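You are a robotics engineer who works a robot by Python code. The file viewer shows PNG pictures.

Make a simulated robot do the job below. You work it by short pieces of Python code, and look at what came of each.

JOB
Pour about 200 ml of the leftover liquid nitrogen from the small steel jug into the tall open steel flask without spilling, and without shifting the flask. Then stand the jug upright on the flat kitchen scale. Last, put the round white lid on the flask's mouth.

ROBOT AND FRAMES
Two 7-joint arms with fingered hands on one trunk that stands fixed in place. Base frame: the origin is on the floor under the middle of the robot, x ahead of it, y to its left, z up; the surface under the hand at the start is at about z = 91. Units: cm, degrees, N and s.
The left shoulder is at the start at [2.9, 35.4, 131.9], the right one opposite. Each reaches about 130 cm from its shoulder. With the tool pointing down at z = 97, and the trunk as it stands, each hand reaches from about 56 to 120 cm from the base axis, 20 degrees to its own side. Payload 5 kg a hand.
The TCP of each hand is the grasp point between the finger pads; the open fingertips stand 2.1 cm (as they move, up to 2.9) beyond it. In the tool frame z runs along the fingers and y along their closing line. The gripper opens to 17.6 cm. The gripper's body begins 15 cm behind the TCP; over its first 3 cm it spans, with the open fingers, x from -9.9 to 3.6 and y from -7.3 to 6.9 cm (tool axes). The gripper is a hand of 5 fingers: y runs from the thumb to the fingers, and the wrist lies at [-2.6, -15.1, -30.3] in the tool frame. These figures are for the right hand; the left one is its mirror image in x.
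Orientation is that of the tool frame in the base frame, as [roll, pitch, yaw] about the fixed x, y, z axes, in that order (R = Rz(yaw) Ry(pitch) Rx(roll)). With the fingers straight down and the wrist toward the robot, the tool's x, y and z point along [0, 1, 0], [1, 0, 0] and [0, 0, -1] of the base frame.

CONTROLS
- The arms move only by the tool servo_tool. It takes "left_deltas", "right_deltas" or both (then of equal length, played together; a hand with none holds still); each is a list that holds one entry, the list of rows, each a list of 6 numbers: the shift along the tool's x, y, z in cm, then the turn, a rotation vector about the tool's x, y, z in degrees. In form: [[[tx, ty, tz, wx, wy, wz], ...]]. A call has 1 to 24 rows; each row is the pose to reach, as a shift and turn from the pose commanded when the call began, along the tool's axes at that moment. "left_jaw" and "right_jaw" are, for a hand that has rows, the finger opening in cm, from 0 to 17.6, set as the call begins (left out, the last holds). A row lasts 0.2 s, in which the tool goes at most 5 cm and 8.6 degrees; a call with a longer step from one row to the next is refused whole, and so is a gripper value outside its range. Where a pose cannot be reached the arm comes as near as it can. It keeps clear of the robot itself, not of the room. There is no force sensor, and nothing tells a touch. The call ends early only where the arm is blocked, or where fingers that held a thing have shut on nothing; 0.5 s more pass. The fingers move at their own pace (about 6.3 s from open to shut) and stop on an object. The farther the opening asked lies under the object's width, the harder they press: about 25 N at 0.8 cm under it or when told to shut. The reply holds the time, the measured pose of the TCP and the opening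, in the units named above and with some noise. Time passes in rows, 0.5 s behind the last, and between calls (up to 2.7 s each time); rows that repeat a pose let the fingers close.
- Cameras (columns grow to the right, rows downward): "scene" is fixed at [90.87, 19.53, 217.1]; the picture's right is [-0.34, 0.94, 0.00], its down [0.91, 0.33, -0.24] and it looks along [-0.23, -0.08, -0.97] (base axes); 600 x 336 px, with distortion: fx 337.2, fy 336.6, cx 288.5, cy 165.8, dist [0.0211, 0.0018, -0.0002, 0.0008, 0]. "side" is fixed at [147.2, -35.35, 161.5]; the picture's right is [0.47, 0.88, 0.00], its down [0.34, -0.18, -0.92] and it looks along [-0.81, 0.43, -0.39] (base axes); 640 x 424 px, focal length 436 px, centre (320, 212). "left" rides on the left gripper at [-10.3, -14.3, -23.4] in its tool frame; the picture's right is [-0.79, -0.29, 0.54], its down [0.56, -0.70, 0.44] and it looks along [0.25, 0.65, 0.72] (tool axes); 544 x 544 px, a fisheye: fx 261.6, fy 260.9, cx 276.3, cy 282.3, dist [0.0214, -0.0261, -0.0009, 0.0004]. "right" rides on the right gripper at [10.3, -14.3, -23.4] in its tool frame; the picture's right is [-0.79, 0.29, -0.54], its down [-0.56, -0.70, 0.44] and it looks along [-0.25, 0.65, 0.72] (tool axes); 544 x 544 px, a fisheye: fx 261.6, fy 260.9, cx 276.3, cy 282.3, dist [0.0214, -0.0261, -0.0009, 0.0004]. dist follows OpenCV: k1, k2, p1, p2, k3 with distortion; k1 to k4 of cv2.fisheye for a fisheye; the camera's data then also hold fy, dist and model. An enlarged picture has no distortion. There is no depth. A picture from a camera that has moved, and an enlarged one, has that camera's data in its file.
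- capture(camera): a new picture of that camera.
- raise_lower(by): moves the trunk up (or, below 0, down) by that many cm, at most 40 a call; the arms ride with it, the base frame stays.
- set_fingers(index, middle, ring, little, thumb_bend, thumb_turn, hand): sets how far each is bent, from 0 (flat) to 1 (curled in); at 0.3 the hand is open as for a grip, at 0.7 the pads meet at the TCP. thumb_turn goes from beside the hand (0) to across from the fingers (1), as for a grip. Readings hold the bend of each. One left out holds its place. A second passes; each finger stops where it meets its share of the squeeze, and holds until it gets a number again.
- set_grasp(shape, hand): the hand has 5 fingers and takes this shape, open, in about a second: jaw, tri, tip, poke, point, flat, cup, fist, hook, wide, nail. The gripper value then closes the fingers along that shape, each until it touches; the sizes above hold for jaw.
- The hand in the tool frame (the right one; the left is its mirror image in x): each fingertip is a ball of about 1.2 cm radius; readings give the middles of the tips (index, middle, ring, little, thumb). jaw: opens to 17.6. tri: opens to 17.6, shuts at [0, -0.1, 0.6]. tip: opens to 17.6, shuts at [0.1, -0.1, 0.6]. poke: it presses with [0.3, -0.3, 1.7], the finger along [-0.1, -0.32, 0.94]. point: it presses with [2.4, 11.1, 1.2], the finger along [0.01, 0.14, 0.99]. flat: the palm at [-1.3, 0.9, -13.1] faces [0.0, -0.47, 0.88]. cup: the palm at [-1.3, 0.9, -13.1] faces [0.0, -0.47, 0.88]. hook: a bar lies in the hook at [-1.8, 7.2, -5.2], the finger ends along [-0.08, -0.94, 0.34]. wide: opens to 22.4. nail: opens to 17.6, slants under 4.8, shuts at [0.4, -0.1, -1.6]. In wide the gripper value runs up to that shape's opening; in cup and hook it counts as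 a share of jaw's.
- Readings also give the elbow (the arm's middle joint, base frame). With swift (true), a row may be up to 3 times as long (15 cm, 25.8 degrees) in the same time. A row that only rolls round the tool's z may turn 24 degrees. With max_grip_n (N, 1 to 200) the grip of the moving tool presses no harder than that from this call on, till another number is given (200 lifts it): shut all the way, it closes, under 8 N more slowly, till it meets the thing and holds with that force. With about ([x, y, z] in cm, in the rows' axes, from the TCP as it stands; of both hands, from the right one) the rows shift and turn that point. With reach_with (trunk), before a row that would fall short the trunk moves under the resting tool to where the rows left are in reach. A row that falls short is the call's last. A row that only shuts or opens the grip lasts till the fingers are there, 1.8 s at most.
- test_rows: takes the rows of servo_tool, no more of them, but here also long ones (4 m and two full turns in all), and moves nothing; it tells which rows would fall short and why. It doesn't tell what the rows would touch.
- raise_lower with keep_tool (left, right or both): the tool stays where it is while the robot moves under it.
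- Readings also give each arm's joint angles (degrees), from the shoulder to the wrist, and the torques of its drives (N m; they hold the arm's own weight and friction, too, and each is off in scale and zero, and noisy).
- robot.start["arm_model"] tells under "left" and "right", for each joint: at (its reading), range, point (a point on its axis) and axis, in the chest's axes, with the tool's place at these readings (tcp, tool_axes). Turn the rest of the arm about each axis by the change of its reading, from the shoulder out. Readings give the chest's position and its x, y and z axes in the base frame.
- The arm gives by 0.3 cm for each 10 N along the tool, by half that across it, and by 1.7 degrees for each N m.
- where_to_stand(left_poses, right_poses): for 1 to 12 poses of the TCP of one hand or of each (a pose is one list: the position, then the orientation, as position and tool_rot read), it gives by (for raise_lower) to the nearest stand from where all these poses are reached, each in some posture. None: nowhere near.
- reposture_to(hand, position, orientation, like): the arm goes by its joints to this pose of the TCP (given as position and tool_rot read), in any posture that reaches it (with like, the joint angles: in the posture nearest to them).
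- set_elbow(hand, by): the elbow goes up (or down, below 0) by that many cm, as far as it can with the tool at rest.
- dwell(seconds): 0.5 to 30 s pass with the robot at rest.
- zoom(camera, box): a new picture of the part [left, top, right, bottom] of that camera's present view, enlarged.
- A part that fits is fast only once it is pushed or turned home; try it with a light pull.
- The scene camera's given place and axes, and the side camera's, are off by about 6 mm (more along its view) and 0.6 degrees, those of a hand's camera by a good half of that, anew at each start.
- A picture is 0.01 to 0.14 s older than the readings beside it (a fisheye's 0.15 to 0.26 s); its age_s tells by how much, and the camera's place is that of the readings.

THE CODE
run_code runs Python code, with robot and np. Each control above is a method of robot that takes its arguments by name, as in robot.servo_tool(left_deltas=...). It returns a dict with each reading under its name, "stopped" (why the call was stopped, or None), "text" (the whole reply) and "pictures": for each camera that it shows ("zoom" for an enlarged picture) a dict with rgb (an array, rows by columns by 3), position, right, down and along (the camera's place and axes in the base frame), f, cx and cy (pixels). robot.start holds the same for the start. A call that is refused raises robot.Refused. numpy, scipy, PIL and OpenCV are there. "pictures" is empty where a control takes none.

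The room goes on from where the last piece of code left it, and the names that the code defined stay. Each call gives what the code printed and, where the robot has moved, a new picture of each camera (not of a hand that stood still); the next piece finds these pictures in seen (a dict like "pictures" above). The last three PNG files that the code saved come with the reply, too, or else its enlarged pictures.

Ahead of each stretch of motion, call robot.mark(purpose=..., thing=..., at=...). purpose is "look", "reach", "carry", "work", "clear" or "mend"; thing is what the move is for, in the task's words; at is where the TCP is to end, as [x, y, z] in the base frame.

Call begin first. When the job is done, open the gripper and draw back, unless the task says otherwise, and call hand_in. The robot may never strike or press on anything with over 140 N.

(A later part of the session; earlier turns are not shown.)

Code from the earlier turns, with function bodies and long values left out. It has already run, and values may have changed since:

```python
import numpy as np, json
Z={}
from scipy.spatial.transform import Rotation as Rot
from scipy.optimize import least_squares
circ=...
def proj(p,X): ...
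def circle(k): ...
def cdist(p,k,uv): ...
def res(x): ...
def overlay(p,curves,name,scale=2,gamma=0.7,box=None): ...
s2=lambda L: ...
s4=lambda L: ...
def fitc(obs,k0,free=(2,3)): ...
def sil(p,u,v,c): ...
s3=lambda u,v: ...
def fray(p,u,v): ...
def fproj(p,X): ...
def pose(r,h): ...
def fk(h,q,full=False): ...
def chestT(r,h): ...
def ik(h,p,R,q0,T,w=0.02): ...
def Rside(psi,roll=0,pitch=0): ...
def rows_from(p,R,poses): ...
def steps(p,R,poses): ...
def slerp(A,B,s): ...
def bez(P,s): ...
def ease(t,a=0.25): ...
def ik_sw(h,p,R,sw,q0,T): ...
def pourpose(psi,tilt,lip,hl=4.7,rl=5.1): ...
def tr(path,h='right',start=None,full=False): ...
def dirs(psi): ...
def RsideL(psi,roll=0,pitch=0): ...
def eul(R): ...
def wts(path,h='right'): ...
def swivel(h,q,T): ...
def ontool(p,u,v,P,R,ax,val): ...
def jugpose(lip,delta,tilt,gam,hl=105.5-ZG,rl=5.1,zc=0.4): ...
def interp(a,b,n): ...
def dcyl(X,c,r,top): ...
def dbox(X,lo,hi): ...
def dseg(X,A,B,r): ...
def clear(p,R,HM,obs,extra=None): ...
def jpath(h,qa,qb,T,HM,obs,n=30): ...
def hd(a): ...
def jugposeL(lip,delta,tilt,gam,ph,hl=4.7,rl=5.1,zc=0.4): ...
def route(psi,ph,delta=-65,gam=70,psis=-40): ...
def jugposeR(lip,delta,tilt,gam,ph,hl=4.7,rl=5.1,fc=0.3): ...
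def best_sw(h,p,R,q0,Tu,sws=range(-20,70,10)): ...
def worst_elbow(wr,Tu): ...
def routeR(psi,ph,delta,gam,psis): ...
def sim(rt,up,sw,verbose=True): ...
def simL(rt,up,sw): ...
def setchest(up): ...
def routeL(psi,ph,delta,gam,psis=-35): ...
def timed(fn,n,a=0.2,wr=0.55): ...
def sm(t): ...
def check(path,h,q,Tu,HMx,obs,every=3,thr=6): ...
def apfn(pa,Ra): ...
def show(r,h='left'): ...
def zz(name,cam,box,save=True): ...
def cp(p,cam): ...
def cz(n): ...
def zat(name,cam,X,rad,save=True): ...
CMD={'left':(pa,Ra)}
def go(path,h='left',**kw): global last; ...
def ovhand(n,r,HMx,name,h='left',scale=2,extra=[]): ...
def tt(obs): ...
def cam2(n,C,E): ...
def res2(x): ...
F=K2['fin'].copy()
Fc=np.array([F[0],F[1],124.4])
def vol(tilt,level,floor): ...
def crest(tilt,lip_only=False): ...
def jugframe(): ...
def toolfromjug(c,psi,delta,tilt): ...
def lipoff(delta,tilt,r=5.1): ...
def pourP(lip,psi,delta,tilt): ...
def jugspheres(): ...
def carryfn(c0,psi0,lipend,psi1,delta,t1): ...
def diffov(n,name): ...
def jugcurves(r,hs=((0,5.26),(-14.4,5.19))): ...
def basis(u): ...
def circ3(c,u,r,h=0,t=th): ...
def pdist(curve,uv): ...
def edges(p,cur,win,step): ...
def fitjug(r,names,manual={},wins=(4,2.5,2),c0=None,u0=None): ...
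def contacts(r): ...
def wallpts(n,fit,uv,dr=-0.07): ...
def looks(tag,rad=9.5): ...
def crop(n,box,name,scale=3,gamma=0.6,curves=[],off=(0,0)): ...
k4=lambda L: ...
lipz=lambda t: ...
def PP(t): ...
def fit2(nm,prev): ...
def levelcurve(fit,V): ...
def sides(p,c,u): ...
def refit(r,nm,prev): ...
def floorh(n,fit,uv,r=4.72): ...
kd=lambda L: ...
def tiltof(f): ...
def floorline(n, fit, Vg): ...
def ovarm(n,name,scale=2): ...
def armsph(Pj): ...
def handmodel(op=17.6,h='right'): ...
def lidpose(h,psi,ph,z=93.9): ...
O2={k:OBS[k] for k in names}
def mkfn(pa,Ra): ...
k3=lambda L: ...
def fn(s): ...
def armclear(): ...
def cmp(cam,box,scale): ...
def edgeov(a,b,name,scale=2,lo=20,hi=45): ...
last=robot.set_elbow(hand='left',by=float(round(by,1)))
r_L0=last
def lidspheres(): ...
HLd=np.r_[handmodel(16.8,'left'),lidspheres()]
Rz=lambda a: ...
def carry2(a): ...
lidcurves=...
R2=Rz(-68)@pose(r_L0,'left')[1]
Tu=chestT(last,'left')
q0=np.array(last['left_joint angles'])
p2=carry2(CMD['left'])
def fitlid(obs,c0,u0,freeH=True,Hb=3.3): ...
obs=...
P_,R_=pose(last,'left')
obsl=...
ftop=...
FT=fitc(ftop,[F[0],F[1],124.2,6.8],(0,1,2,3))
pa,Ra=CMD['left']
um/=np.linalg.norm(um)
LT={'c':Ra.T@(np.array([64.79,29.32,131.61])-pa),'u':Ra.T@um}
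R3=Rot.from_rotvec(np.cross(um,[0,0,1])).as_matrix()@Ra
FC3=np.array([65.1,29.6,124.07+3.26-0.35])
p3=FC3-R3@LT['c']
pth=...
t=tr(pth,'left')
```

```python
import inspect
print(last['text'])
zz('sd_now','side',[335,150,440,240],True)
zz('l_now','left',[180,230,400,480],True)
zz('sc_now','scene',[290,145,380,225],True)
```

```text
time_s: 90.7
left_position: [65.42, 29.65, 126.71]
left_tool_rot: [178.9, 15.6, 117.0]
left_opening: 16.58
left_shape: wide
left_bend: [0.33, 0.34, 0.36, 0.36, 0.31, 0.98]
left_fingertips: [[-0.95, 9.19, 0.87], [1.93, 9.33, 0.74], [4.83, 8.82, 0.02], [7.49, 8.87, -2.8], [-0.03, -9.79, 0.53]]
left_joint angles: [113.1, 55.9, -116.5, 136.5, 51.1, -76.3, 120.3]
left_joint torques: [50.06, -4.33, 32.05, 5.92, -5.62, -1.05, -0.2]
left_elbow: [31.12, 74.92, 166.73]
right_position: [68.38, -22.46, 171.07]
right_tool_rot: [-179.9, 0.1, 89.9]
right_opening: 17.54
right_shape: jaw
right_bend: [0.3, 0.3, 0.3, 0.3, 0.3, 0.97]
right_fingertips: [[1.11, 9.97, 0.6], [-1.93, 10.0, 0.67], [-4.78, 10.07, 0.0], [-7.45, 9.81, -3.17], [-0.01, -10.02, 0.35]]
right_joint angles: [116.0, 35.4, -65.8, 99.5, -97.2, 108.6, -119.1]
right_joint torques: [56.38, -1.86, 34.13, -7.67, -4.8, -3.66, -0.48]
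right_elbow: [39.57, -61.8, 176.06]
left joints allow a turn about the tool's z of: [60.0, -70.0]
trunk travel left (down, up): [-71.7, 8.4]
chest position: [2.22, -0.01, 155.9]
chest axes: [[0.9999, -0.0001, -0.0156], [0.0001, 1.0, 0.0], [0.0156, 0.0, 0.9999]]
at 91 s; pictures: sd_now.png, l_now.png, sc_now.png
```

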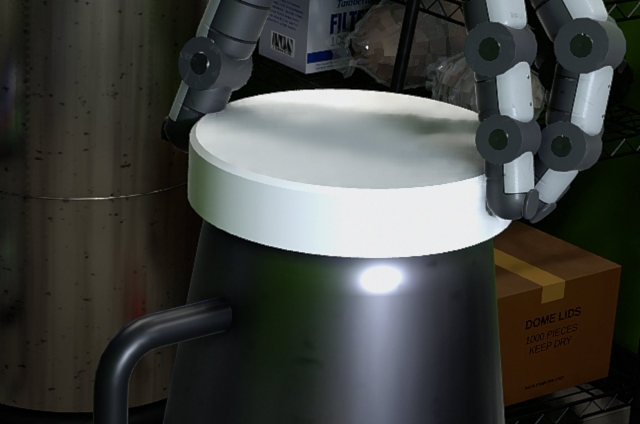

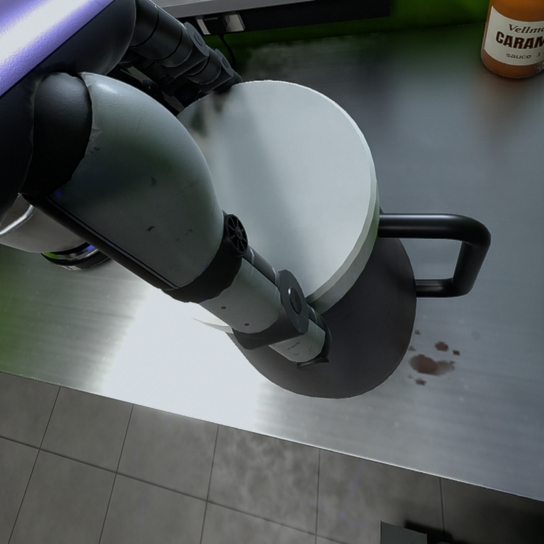

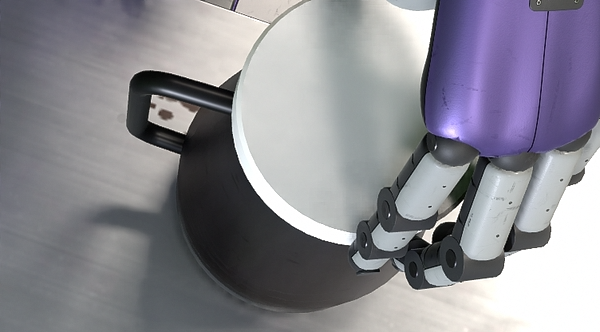

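```python
p0,R0=pose(last,'left'); print(p0, CMD['left'][0])
before=dict(last)
pc,Rc=CMD['left']
tgt=pc+np.array([0,0,-0.6])
robot.mark(purpose='carry',thing='round white lid',at=[float(v) for v in tgt])
path=[(pc+(tgt-pc)*s,Rc) for s in (0.3,0.6,0.85,1.0)]
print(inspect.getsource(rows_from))
print(rows_from(pc,Rc,path))
go(path)
print(last['left_joint torques'], last['left_fingertips'], last['left_opening'])
zz('sd_now2','side',[335,150,440,240],True)
zz('l_now2','left',[180,230,400,480],False)
edgeov(Z['sd_now'],Z['sd_now2'],'e1.png') if True else None
edgeov(Z['l_now'],Z['l_now2'],'e2.png')
```

```text
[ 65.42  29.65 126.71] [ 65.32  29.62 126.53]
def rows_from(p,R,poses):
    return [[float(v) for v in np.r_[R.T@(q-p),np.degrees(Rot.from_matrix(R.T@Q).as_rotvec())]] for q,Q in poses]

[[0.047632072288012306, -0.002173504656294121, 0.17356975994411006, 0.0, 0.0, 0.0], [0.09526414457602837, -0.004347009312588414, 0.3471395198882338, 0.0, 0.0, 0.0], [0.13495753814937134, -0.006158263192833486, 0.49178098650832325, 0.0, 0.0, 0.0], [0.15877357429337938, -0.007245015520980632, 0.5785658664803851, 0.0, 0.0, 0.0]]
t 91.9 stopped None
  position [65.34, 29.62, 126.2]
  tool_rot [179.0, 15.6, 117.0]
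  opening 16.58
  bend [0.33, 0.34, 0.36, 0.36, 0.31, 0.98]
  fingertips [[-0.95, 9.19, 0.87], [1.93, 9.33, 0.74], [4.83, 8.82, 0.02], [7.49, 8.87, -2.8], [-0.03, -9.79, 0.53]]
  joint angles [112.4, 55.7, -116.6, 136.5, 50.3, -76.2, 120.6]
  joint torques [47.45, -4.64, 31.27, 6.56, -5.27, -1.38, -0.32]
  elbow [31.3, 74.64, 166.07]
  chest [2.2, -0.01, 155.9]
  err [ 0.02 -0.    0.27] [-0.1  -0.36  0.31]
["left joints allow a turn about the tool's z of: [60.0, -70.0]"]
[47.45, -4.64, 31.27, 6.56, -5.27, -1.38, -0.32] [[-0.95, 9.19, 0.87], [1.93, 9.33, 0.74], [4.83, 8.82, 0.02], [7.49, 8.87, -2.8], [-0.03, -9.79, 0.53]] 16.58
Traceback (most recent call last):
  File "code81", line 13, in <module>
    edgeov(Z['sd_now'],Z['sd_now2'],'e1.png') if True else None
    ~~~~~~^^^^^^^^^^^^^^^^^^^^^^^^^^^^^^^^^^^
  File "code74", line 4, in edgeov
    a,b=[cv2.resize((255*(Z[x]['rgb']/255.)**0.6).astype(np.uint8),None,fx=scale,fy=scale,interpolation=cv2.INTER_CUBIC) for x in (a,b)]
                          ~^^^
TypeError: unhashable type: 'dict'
at 92 s; pictures: scene, left, side, sd_now2.png
```

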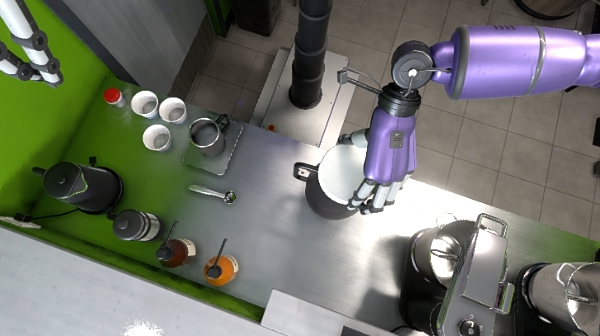

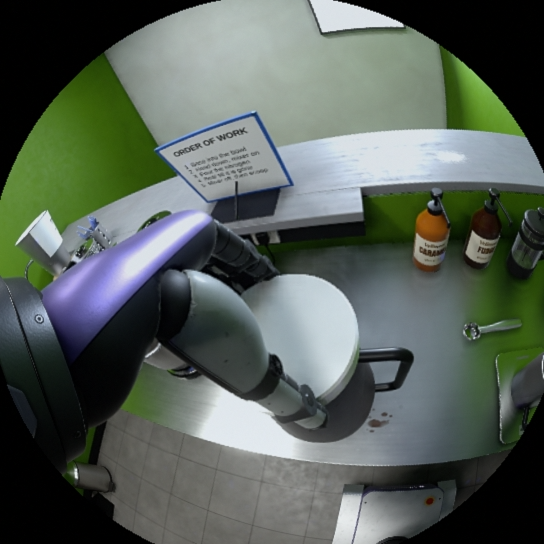

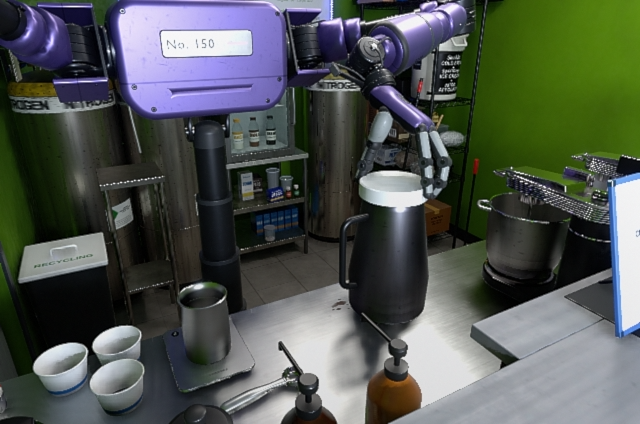

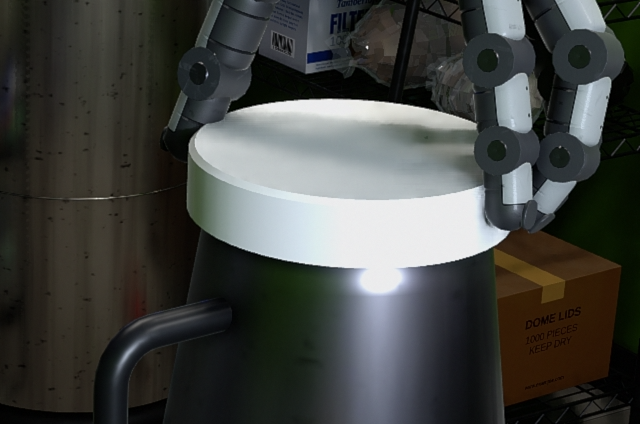

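```python
edgeov('sd_now','sd_now2','e1.png')
edgeov('l_now','l_now2','e2.png')
P,R=pose(last,'left'); print(P+R@LT['c'], R@LT['u'])
overlay(cz('sd_now2'),lidcurves()+[(circle(FT[0]),(0,0,255))] if False else lidcurves(),'e3.png')
```

```text
[ 65.12  29.6  126.65] [-0.01  0.    1.  ]
at 92 s; pictures: e1.png, e2.png, e3.png
```

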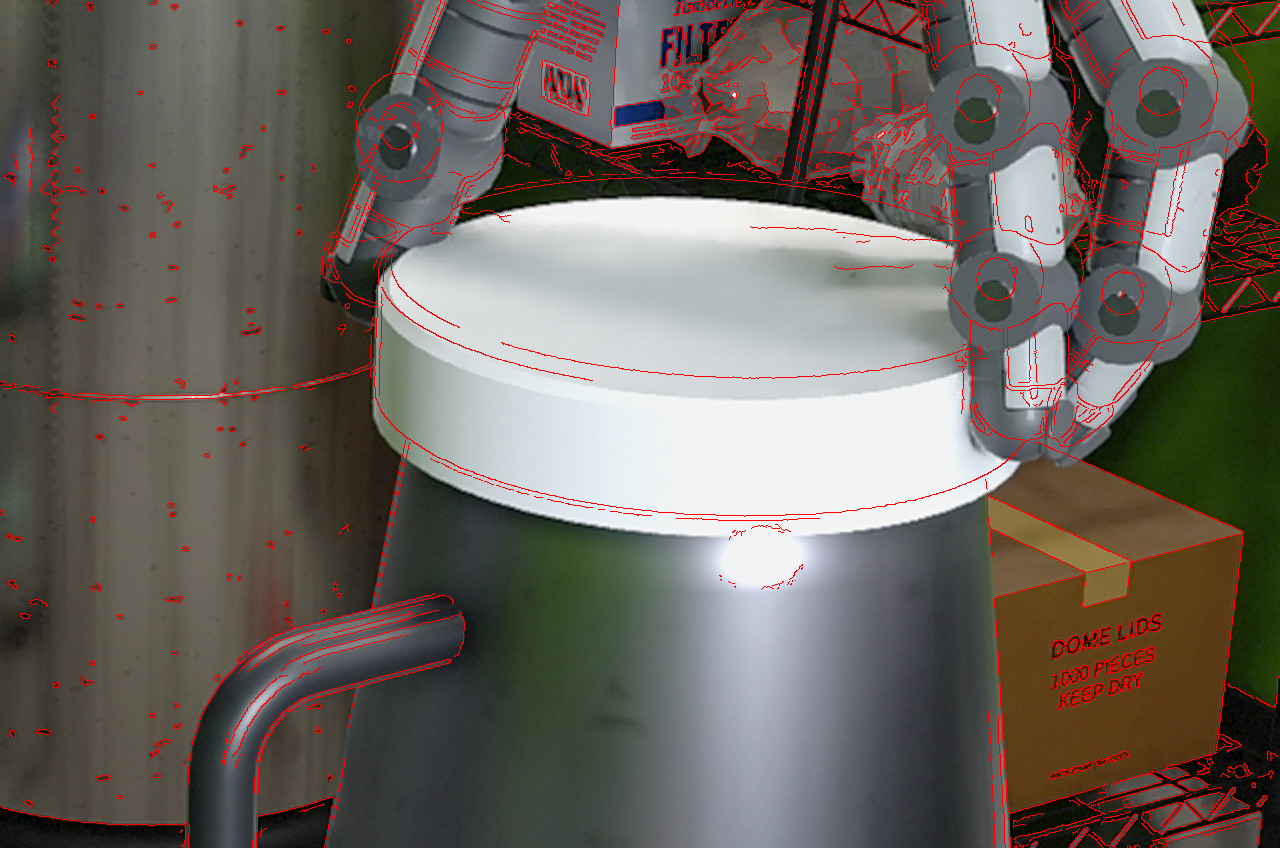

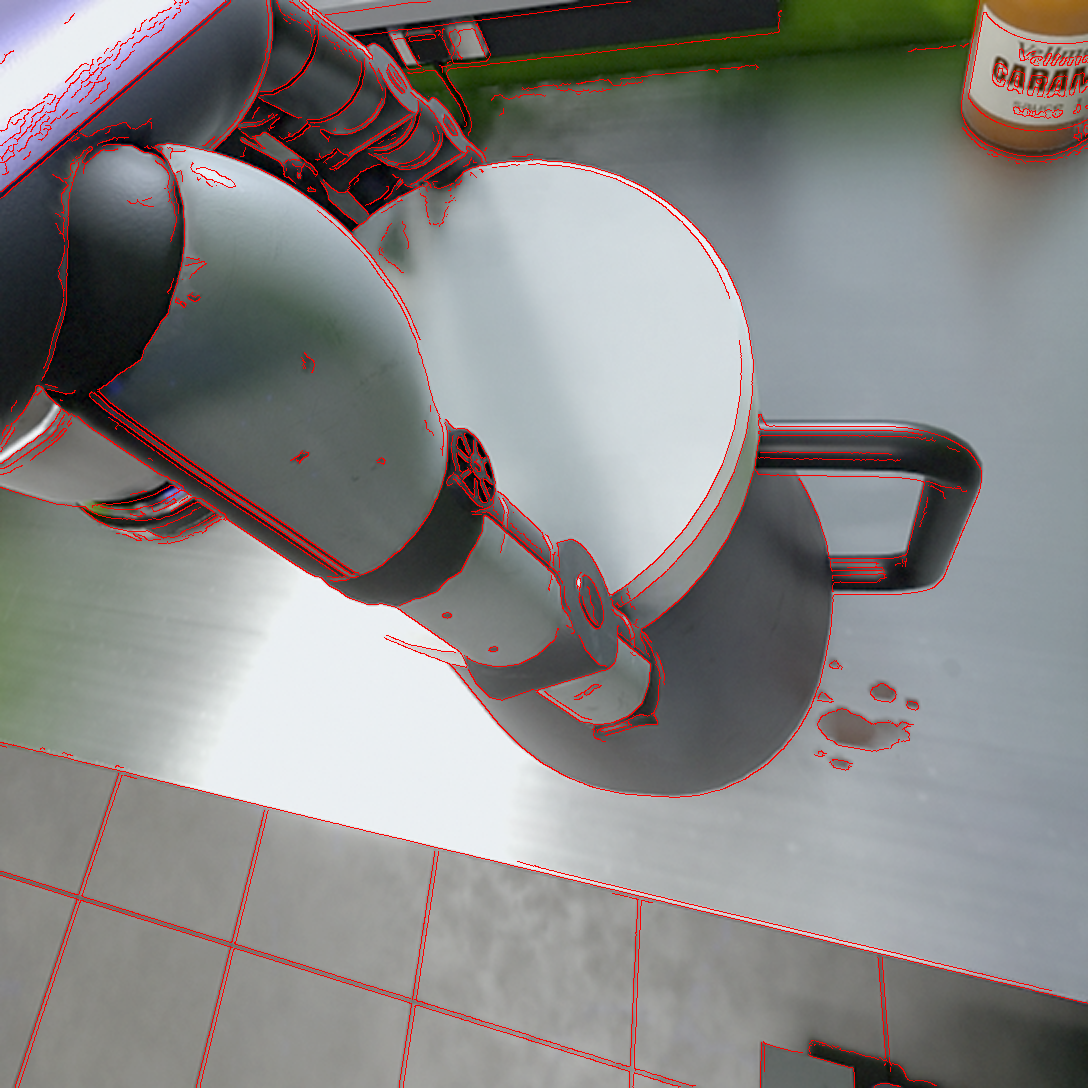

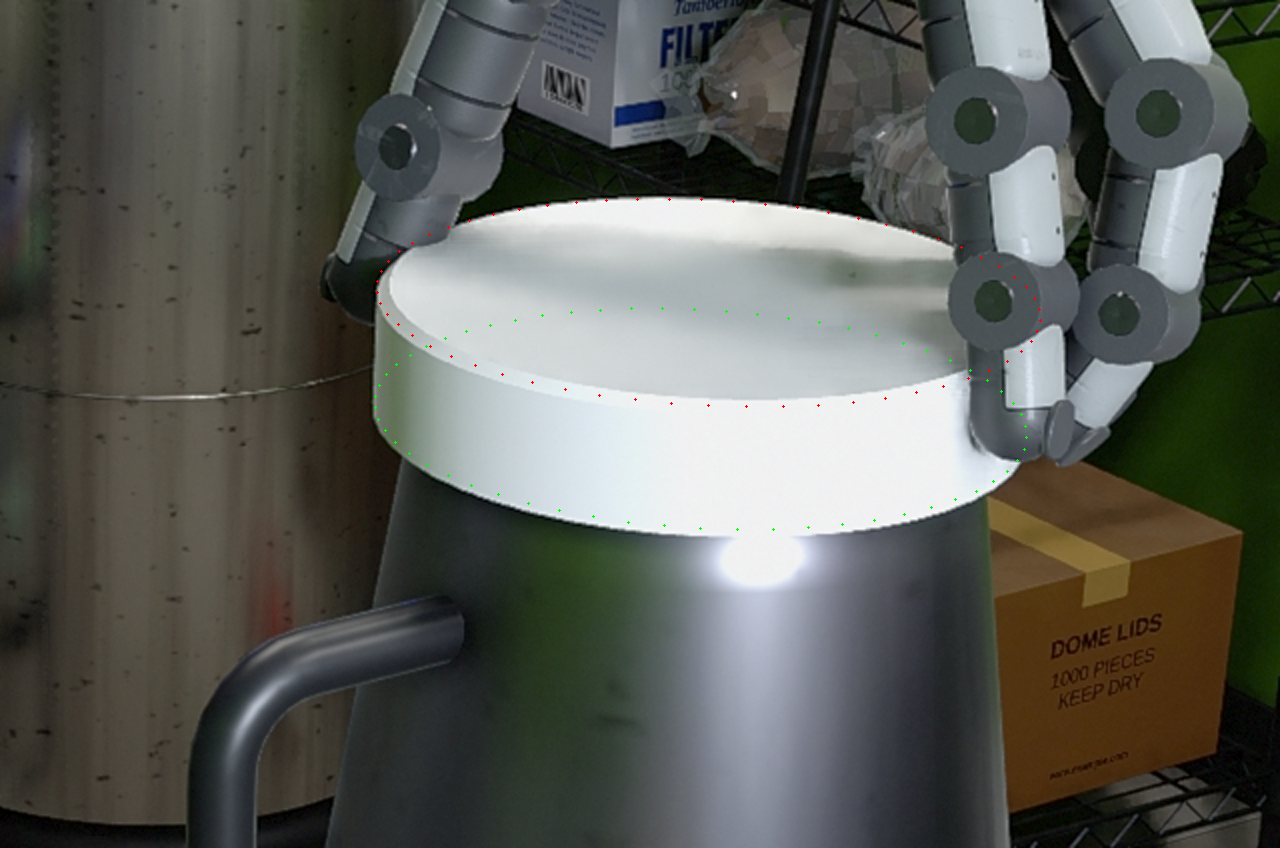

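```python
def lower(dz,tag,prev,purpose='work',n=5):
    pc,Rc=CMD['left']
    tgt=pc+np.array([0,0,-dz])
    robot.mark(purpose=purpose,thing='round white lid',at=[float(v) for v in tgt])
    path=[(pc+(tgt-pc)*s,Rc) for s in np.linspace(0,1,n+1)[1:]]
    go(path)
    zz('sd_'+tag,'side',[335,150,440,240],False)
    zz('l_'+tag,'left',[180,230,400,480],False)
    edgeov('sd_'+prev,'sd_'+tag,'e1.png')
    edgeov('l_'+prev,'l_'+tag,'e2.png')
    P,R=pose(last,'left'); print('lid top-edge centre',P+R@LT['c'], R@LT['u'])
lower(0.9,'now3','now2')
```

```text
t 93.2 stopped None
  position [65.37, 29.65, 125.2]
  tool_rot [179.0, 15.6, 117.0]
  opening 16.58
  bend [0.33, 0.34, 0.36, 0.36, 0.31, 0.98]
  fingertips [[-0.95, 9.19, 0.87], [1.93, 9.33, 0.74], [4.83, 8.82, 0.02], [7.49, 8.87, -2.8], [-0.03, -9.79, 0.53]]
  joint angles [111.5, 55.7, -116.9, 136.4, 49.1, -76.0, 121.0]
  joint torques [47.67, -2.6, 32.97, 5.86, -5.31, -1.47, -0.34]
  elbow [31.27, 74.83, 165.72]
  chest [2.21, 0.02, 155.9]
  err [0.05 0.03 0.17] [-0.1  -0.36  0.31]
["left joints allow a turn about the tool's z of: [60.0, -70.0]"]
lid top-edge centre [ 65.15  29.63 125.65] [-0.01  0.    1.  ]
at 93 s; pictures: scene, left, side, e1.png, e2.png
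```

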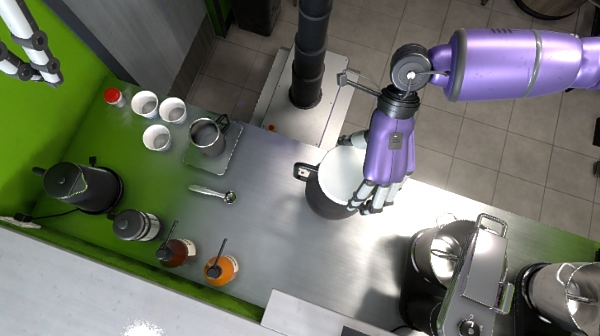

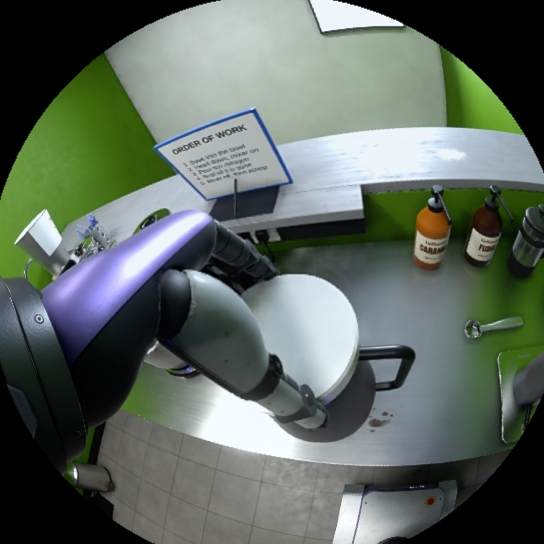

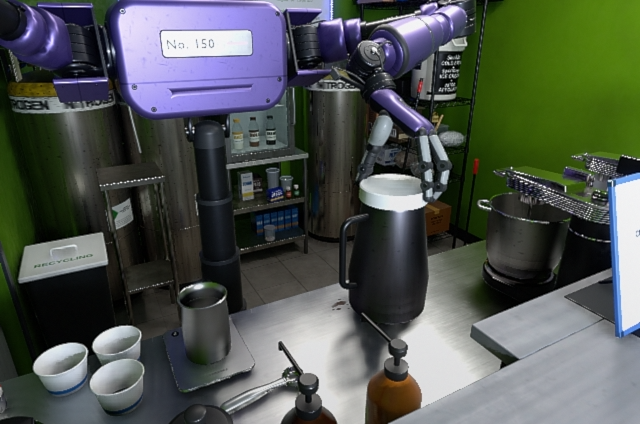

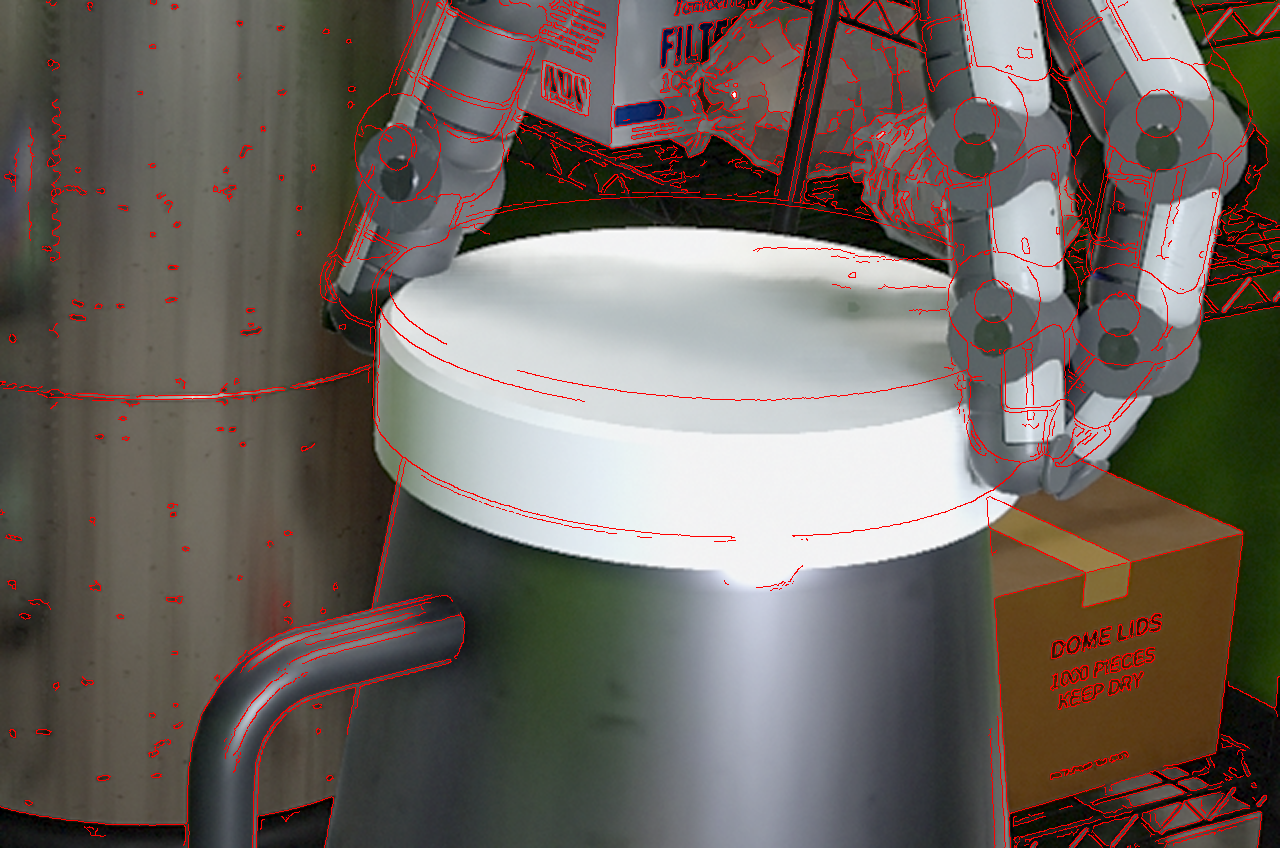

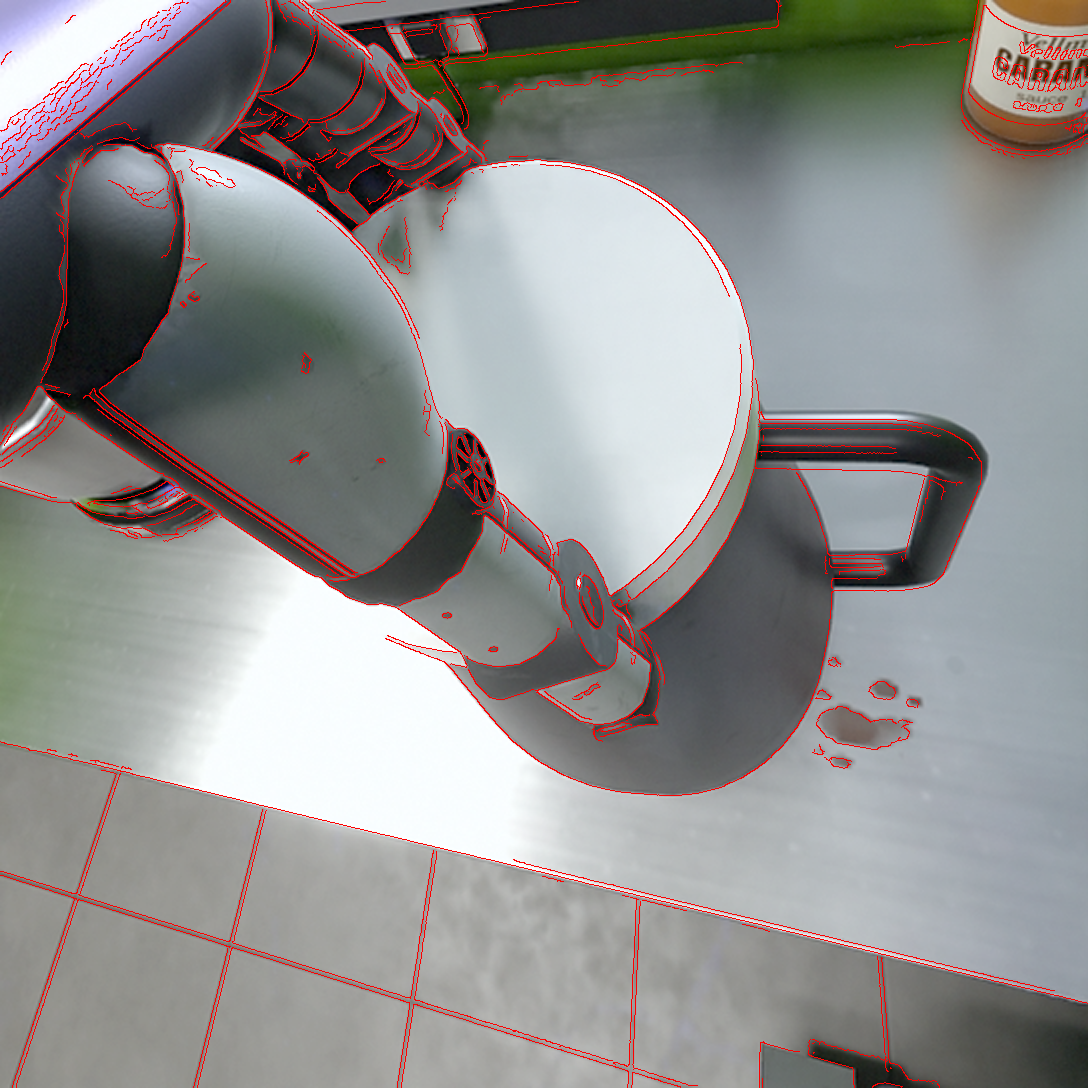

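```python
lower(1.1,'now4','now3')
```

```text
t 94.5 stopped None
  position [65.42, 29.61, 124.35]
  tool_rot [179.0, 15.6, 117.0]
  opening 16.57
  bend [0.33, 0.34, 0.36, 0.36, 0.31, 0.98]
  fingertips [[-0.95, 9.19, 0.87], [1.93, 9.33, 0.74], [4.83, 8.82, 0.02], [7.49, 8.87, -2.8], [-0.03, -9.79, 0.53]]
  joint angles [110.3, 55.6, -117.0, 136.3, 47.8, -75.9, 121.5]
  joint torques [46.71, -4.94, 30.19, 7.14, -4.12, -1.78, -0.51]
  elbow [31.75, 74.59, 165.09]
  chest [2.17, -0.01, 155.91]
  err [ 0.1  -0.01  0.42] [-0.1  -0.36  0.31]
["left joints allow a turn about the tool's z of: [60.0, -70.0]"]
lid top-edge centre [ 65.2   29.59 124.8 ] [-0.01  0.    1.  ]
at 95 s; pictures: scene, left, side, e1.png, e2.png
```

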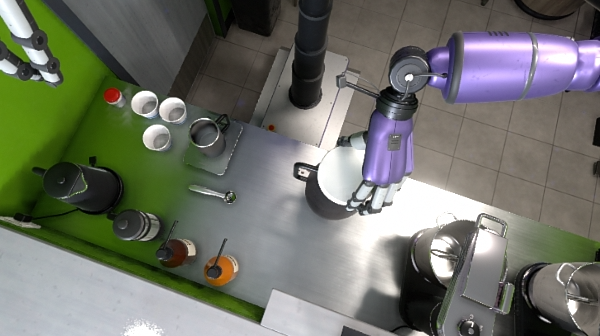

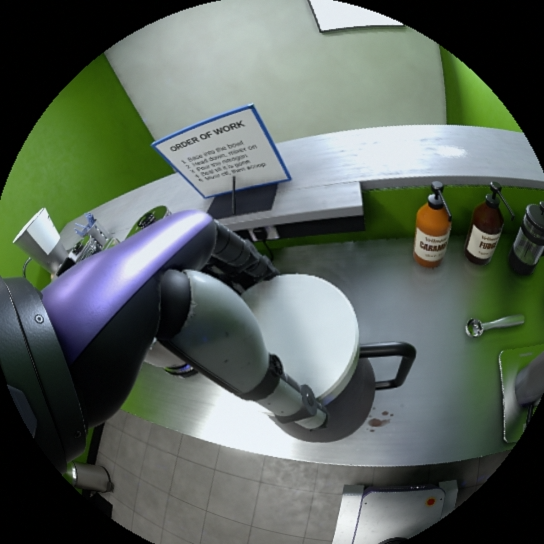

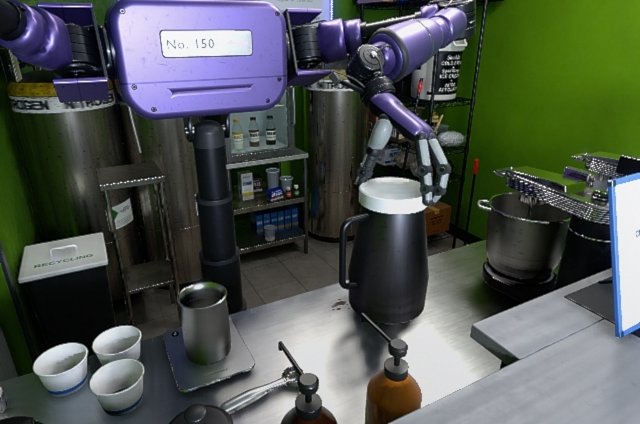

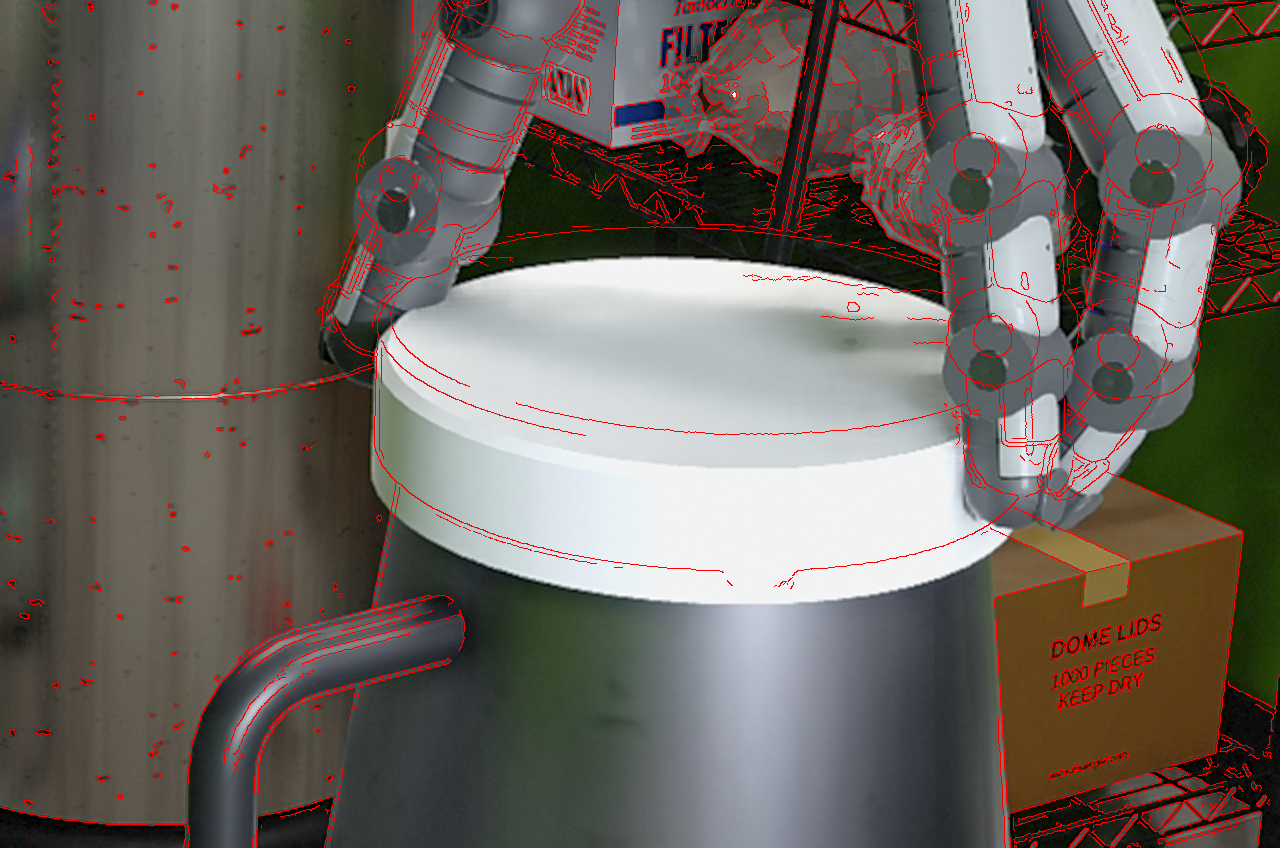

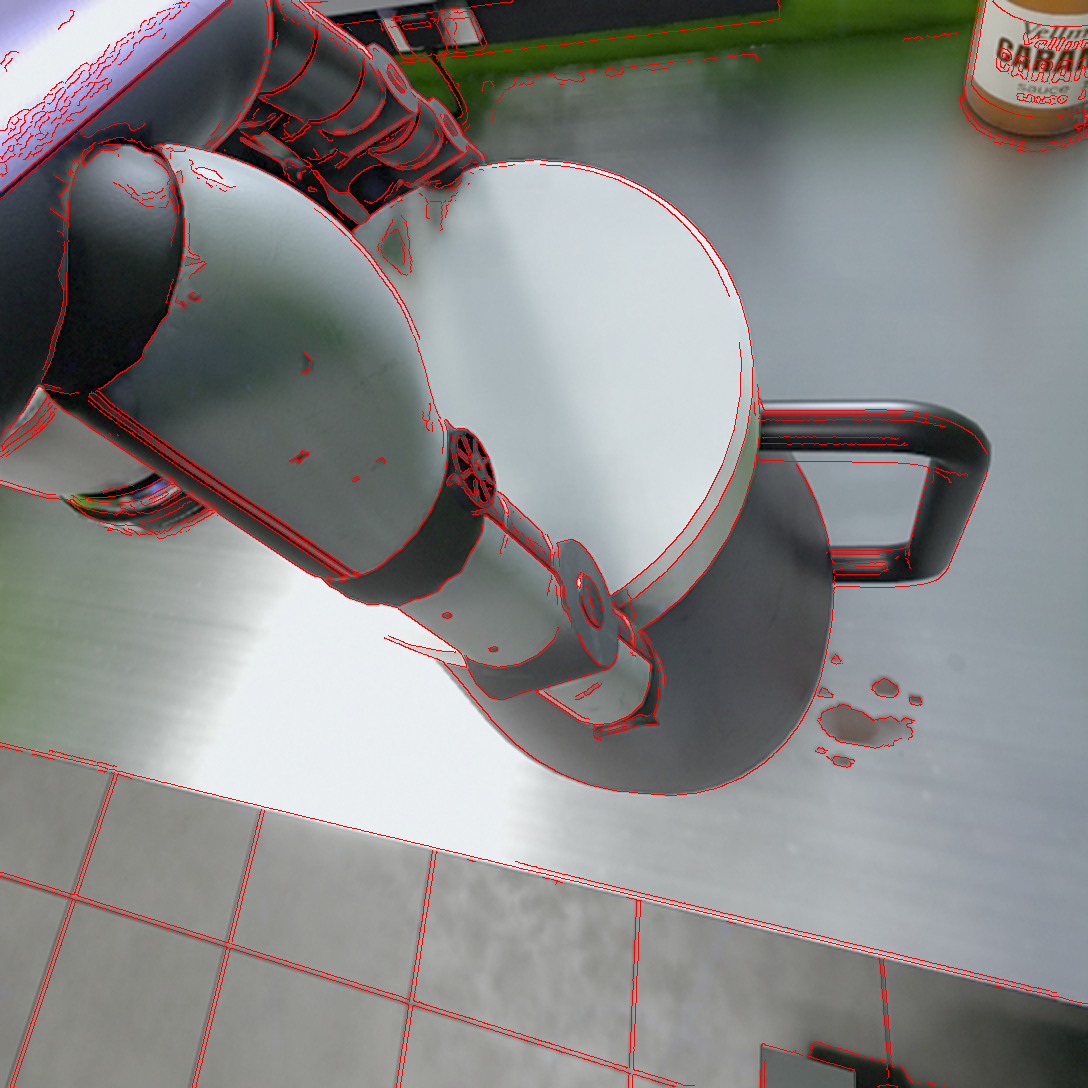

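```python
T4=np.array(last['left_joint torques']); q4_=np.array(last['left_joint angles'])
lower(0.6,'now5','now4',n=4)
print(np.array(last['left_joint torques'])-T4)
```

```text
t 95.6 stopped None
  position [65.41, 29.56, 124.22]
  tool_rot [179.3, 15.5, 116.8]
  opening 16.47
  bend [0.34, 0.34, 0.36, 0.36, 0.32, 0.98]
  fingertips [[-0.95, 9.19, 0.87], [1.93, 9.22, 0.74], [4.83, 8.82, 0.02], [7.49, 8.87, -2.8], [-0.05, -9.91, 0.56]]
  joint angles [110.1, 55.7, -116.9, 136.0, 48.0, -75.6, 121.0]
  joint torques [40.57, -6.93, 21.35, 4.94, -2.66, -1.57, -0.97]
  elbow [31.8, 74.83, 164.77]
  chest [2.15, -0.1, 155.99]
  err [ 0.09 -0.06  0.89] [-0.15 -0.06  0.03]
["left joints allow a turn about the tool's z of: [60.0, -70.0]"]
lid top-edge centre [ 65.19  29.54 124.67] [-0.  0.  1.]
[-6.14 -1.99 -8.84 -2.2   1.46  0.21 -0.46]
at 96 s; pictures: scene, side, e1.png, e2.png
```

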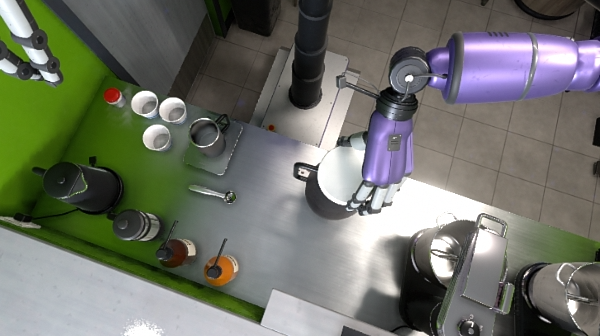

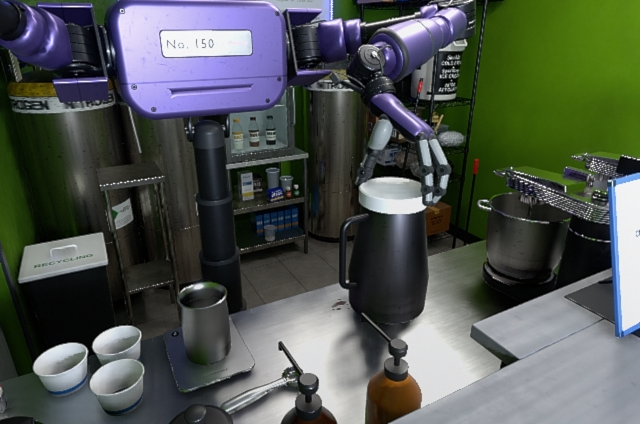

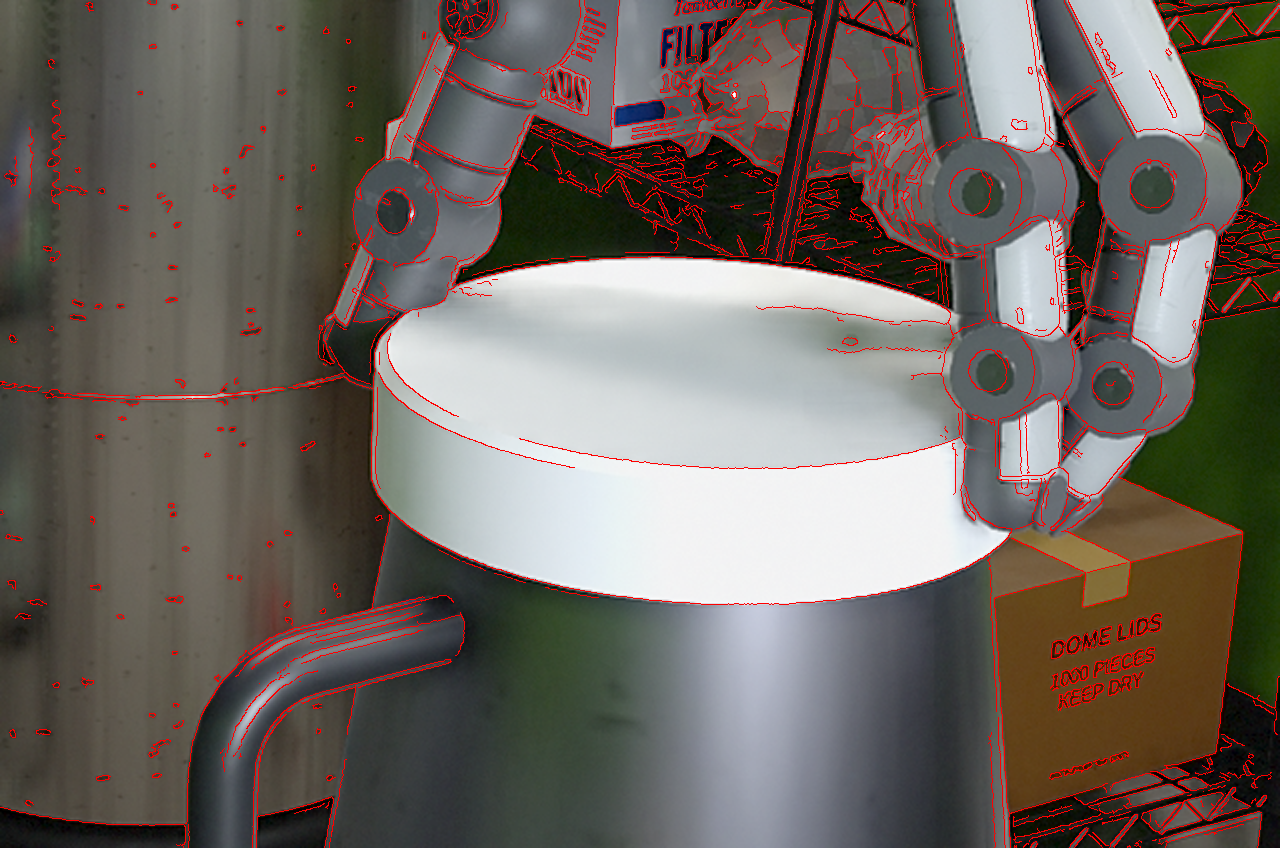

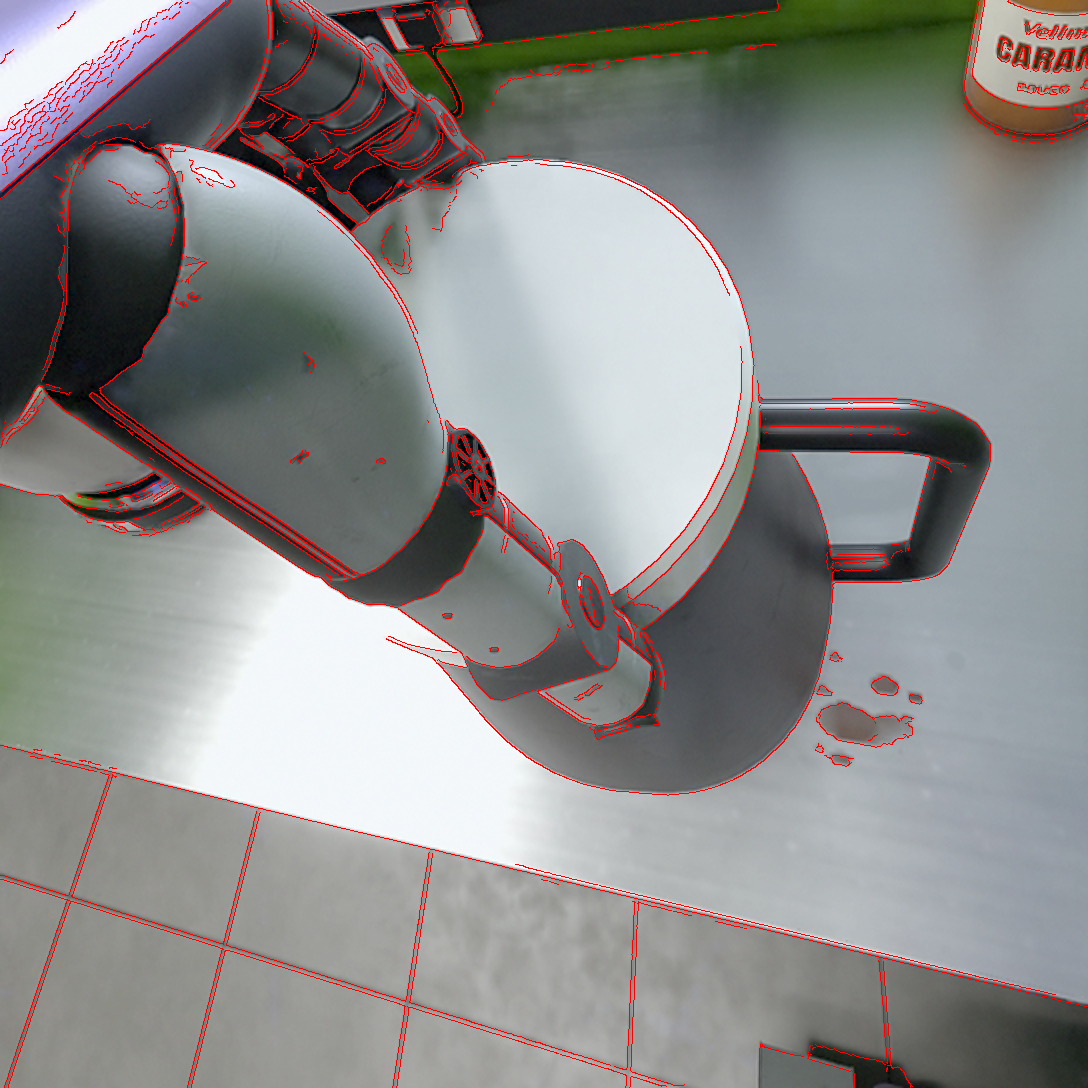

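```python
am=robot.start['arm_model']['left']; print(am if not isinstance(am,dict) else {k:(v if k!='joints' else v[:1]) for k,v in am.items()})
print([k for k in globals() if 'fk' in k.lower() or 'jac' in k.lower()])
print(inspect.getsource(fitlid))
zz('sd_lidnow','side',[352,170,436,226],True)
```

```text
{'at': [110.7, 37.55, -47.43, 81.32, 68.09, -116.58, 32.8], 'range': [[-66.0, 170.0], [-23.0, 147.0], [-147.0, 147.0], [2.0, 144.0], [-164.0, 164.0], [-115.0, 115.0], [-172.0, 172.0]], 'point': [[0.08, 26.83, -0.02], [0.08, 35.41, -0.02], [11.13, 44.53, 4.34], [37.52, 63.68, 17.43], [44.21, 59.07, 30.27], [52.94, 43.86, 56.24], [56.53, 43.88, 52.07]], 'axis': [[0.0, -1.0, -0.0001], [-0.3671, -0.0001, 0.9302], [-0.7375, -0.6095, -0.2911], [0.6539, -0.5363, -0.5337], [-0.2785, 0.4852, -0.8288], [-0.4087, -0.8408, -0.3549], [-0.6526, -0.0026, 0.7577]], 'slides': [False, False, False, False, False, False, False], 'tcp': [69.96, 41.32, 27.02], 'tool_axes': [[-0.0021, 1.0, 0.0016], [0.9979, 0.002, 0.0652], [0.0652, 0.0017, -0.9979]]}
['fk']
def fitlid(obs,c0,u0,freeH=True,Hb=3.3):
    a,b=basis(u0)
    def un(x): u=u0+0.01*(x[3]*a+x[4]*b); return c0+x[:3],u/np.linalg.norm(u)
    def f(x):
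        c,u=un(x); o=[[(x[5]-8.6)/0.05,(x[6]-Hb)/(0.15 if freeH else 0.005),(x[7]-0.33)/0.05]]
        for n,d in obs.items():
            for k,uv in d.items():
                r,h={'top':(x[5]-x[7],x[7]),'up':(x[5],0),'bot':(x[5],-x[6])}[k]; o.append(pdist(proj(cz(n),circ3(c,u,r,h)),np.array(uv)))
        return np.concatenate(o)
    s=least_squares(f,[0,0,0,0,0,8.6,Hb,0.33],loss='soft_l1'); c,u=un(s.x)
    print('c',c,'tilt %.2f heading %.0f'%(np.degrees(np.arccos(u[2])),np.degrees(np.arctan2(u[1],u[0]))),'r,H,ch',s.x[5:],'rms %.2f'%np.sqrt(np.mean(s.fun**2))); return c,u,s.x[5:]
at 96 s; pictures: sd_lidnow.png
```

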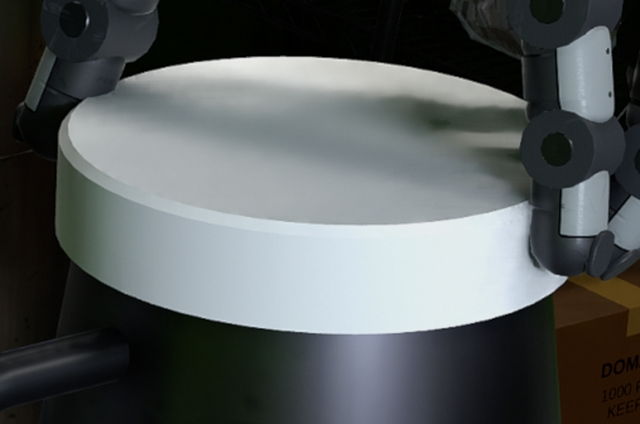

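```python
def jacL(q):
    am=robot.start['arm_model']['left']
    P=np.array(am['point'],float); A=np.array(am['axis'],float); t=np.array(am['tcp'],float)
    d=np.radians(np.array(q)-np.array(am['at']))
    for i in range(7):
        Rm=Rot.from_rotvec(A[i]/np.linalg.norm(A[i])*d[i]).as_matrix()
        for j in range(i+1,7):
            P[j]=P[i]+Rm@(P[j]-P[i]); A[j]=Rm@A[j]
        t=P[i]+Rm@(t-P[i])
    J=np.array([np.r_[np.cross(A[i],(t-P[i])/100),A[i]] for i in range(7)])
    return J,t
J,t=jacL(last['left_joint angles']); print(t); print(np.round(J,2))
free=np.mean([[47.45, -4.64, 31.27, 6.56, -5.27, -1.38, -0.32],[47.67, -2.6, 32.97, 5.86, -5.31, -1.47, -0.34]],axis=0)
w=1/np.array([1.2,1.2,0.8,0.6,0.2,0.15,0.08])
def force(T):
    d=-(np.array(T)-free)
    f3=np.linalg.lstsq(J[:,:3]*w[:,None],d*w,rcond=None)[0]
    f6=np.linalg.lstsq(J*w[:,None],d*w,rcond=None)[0]
    print('F',f3,'F6',f6)
force(T4); force(last['left_joint torques'])
```

```text
[ 62.23  29.63 -29.94]
[[ 0.3  -0.    0.62  0.   -1.   -0.  ]
 [ 0.05  0.47  0.02 -0.36 -0.    0.93]
 [ 0.24 -0.28  0.54 -0.53 -0.83 -0.2 ]
 [-0.54 -0.33 -0.07 -0.03  0.26 -0.97]
 [-0.26 -0.01 -0.18 -0.21  0.94  0.26]
 [-0.02 -0.34  0.02 -0.75  0.01 -0.67]
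 [ 0.04 -0.04  0.03 -0.66 -0.09  0.74]]
F [ 2.8  -1.04  1.76] F6 [ 0.95  2.74  1.21 -1.06 -0.76 -0.75]
F [-3.8   0.5  19.86] F6 [-7.25  5.02 18.54 -1.35 -1.33 -0.64]
at 96 s; pictures: none, as the robot has not moved
```

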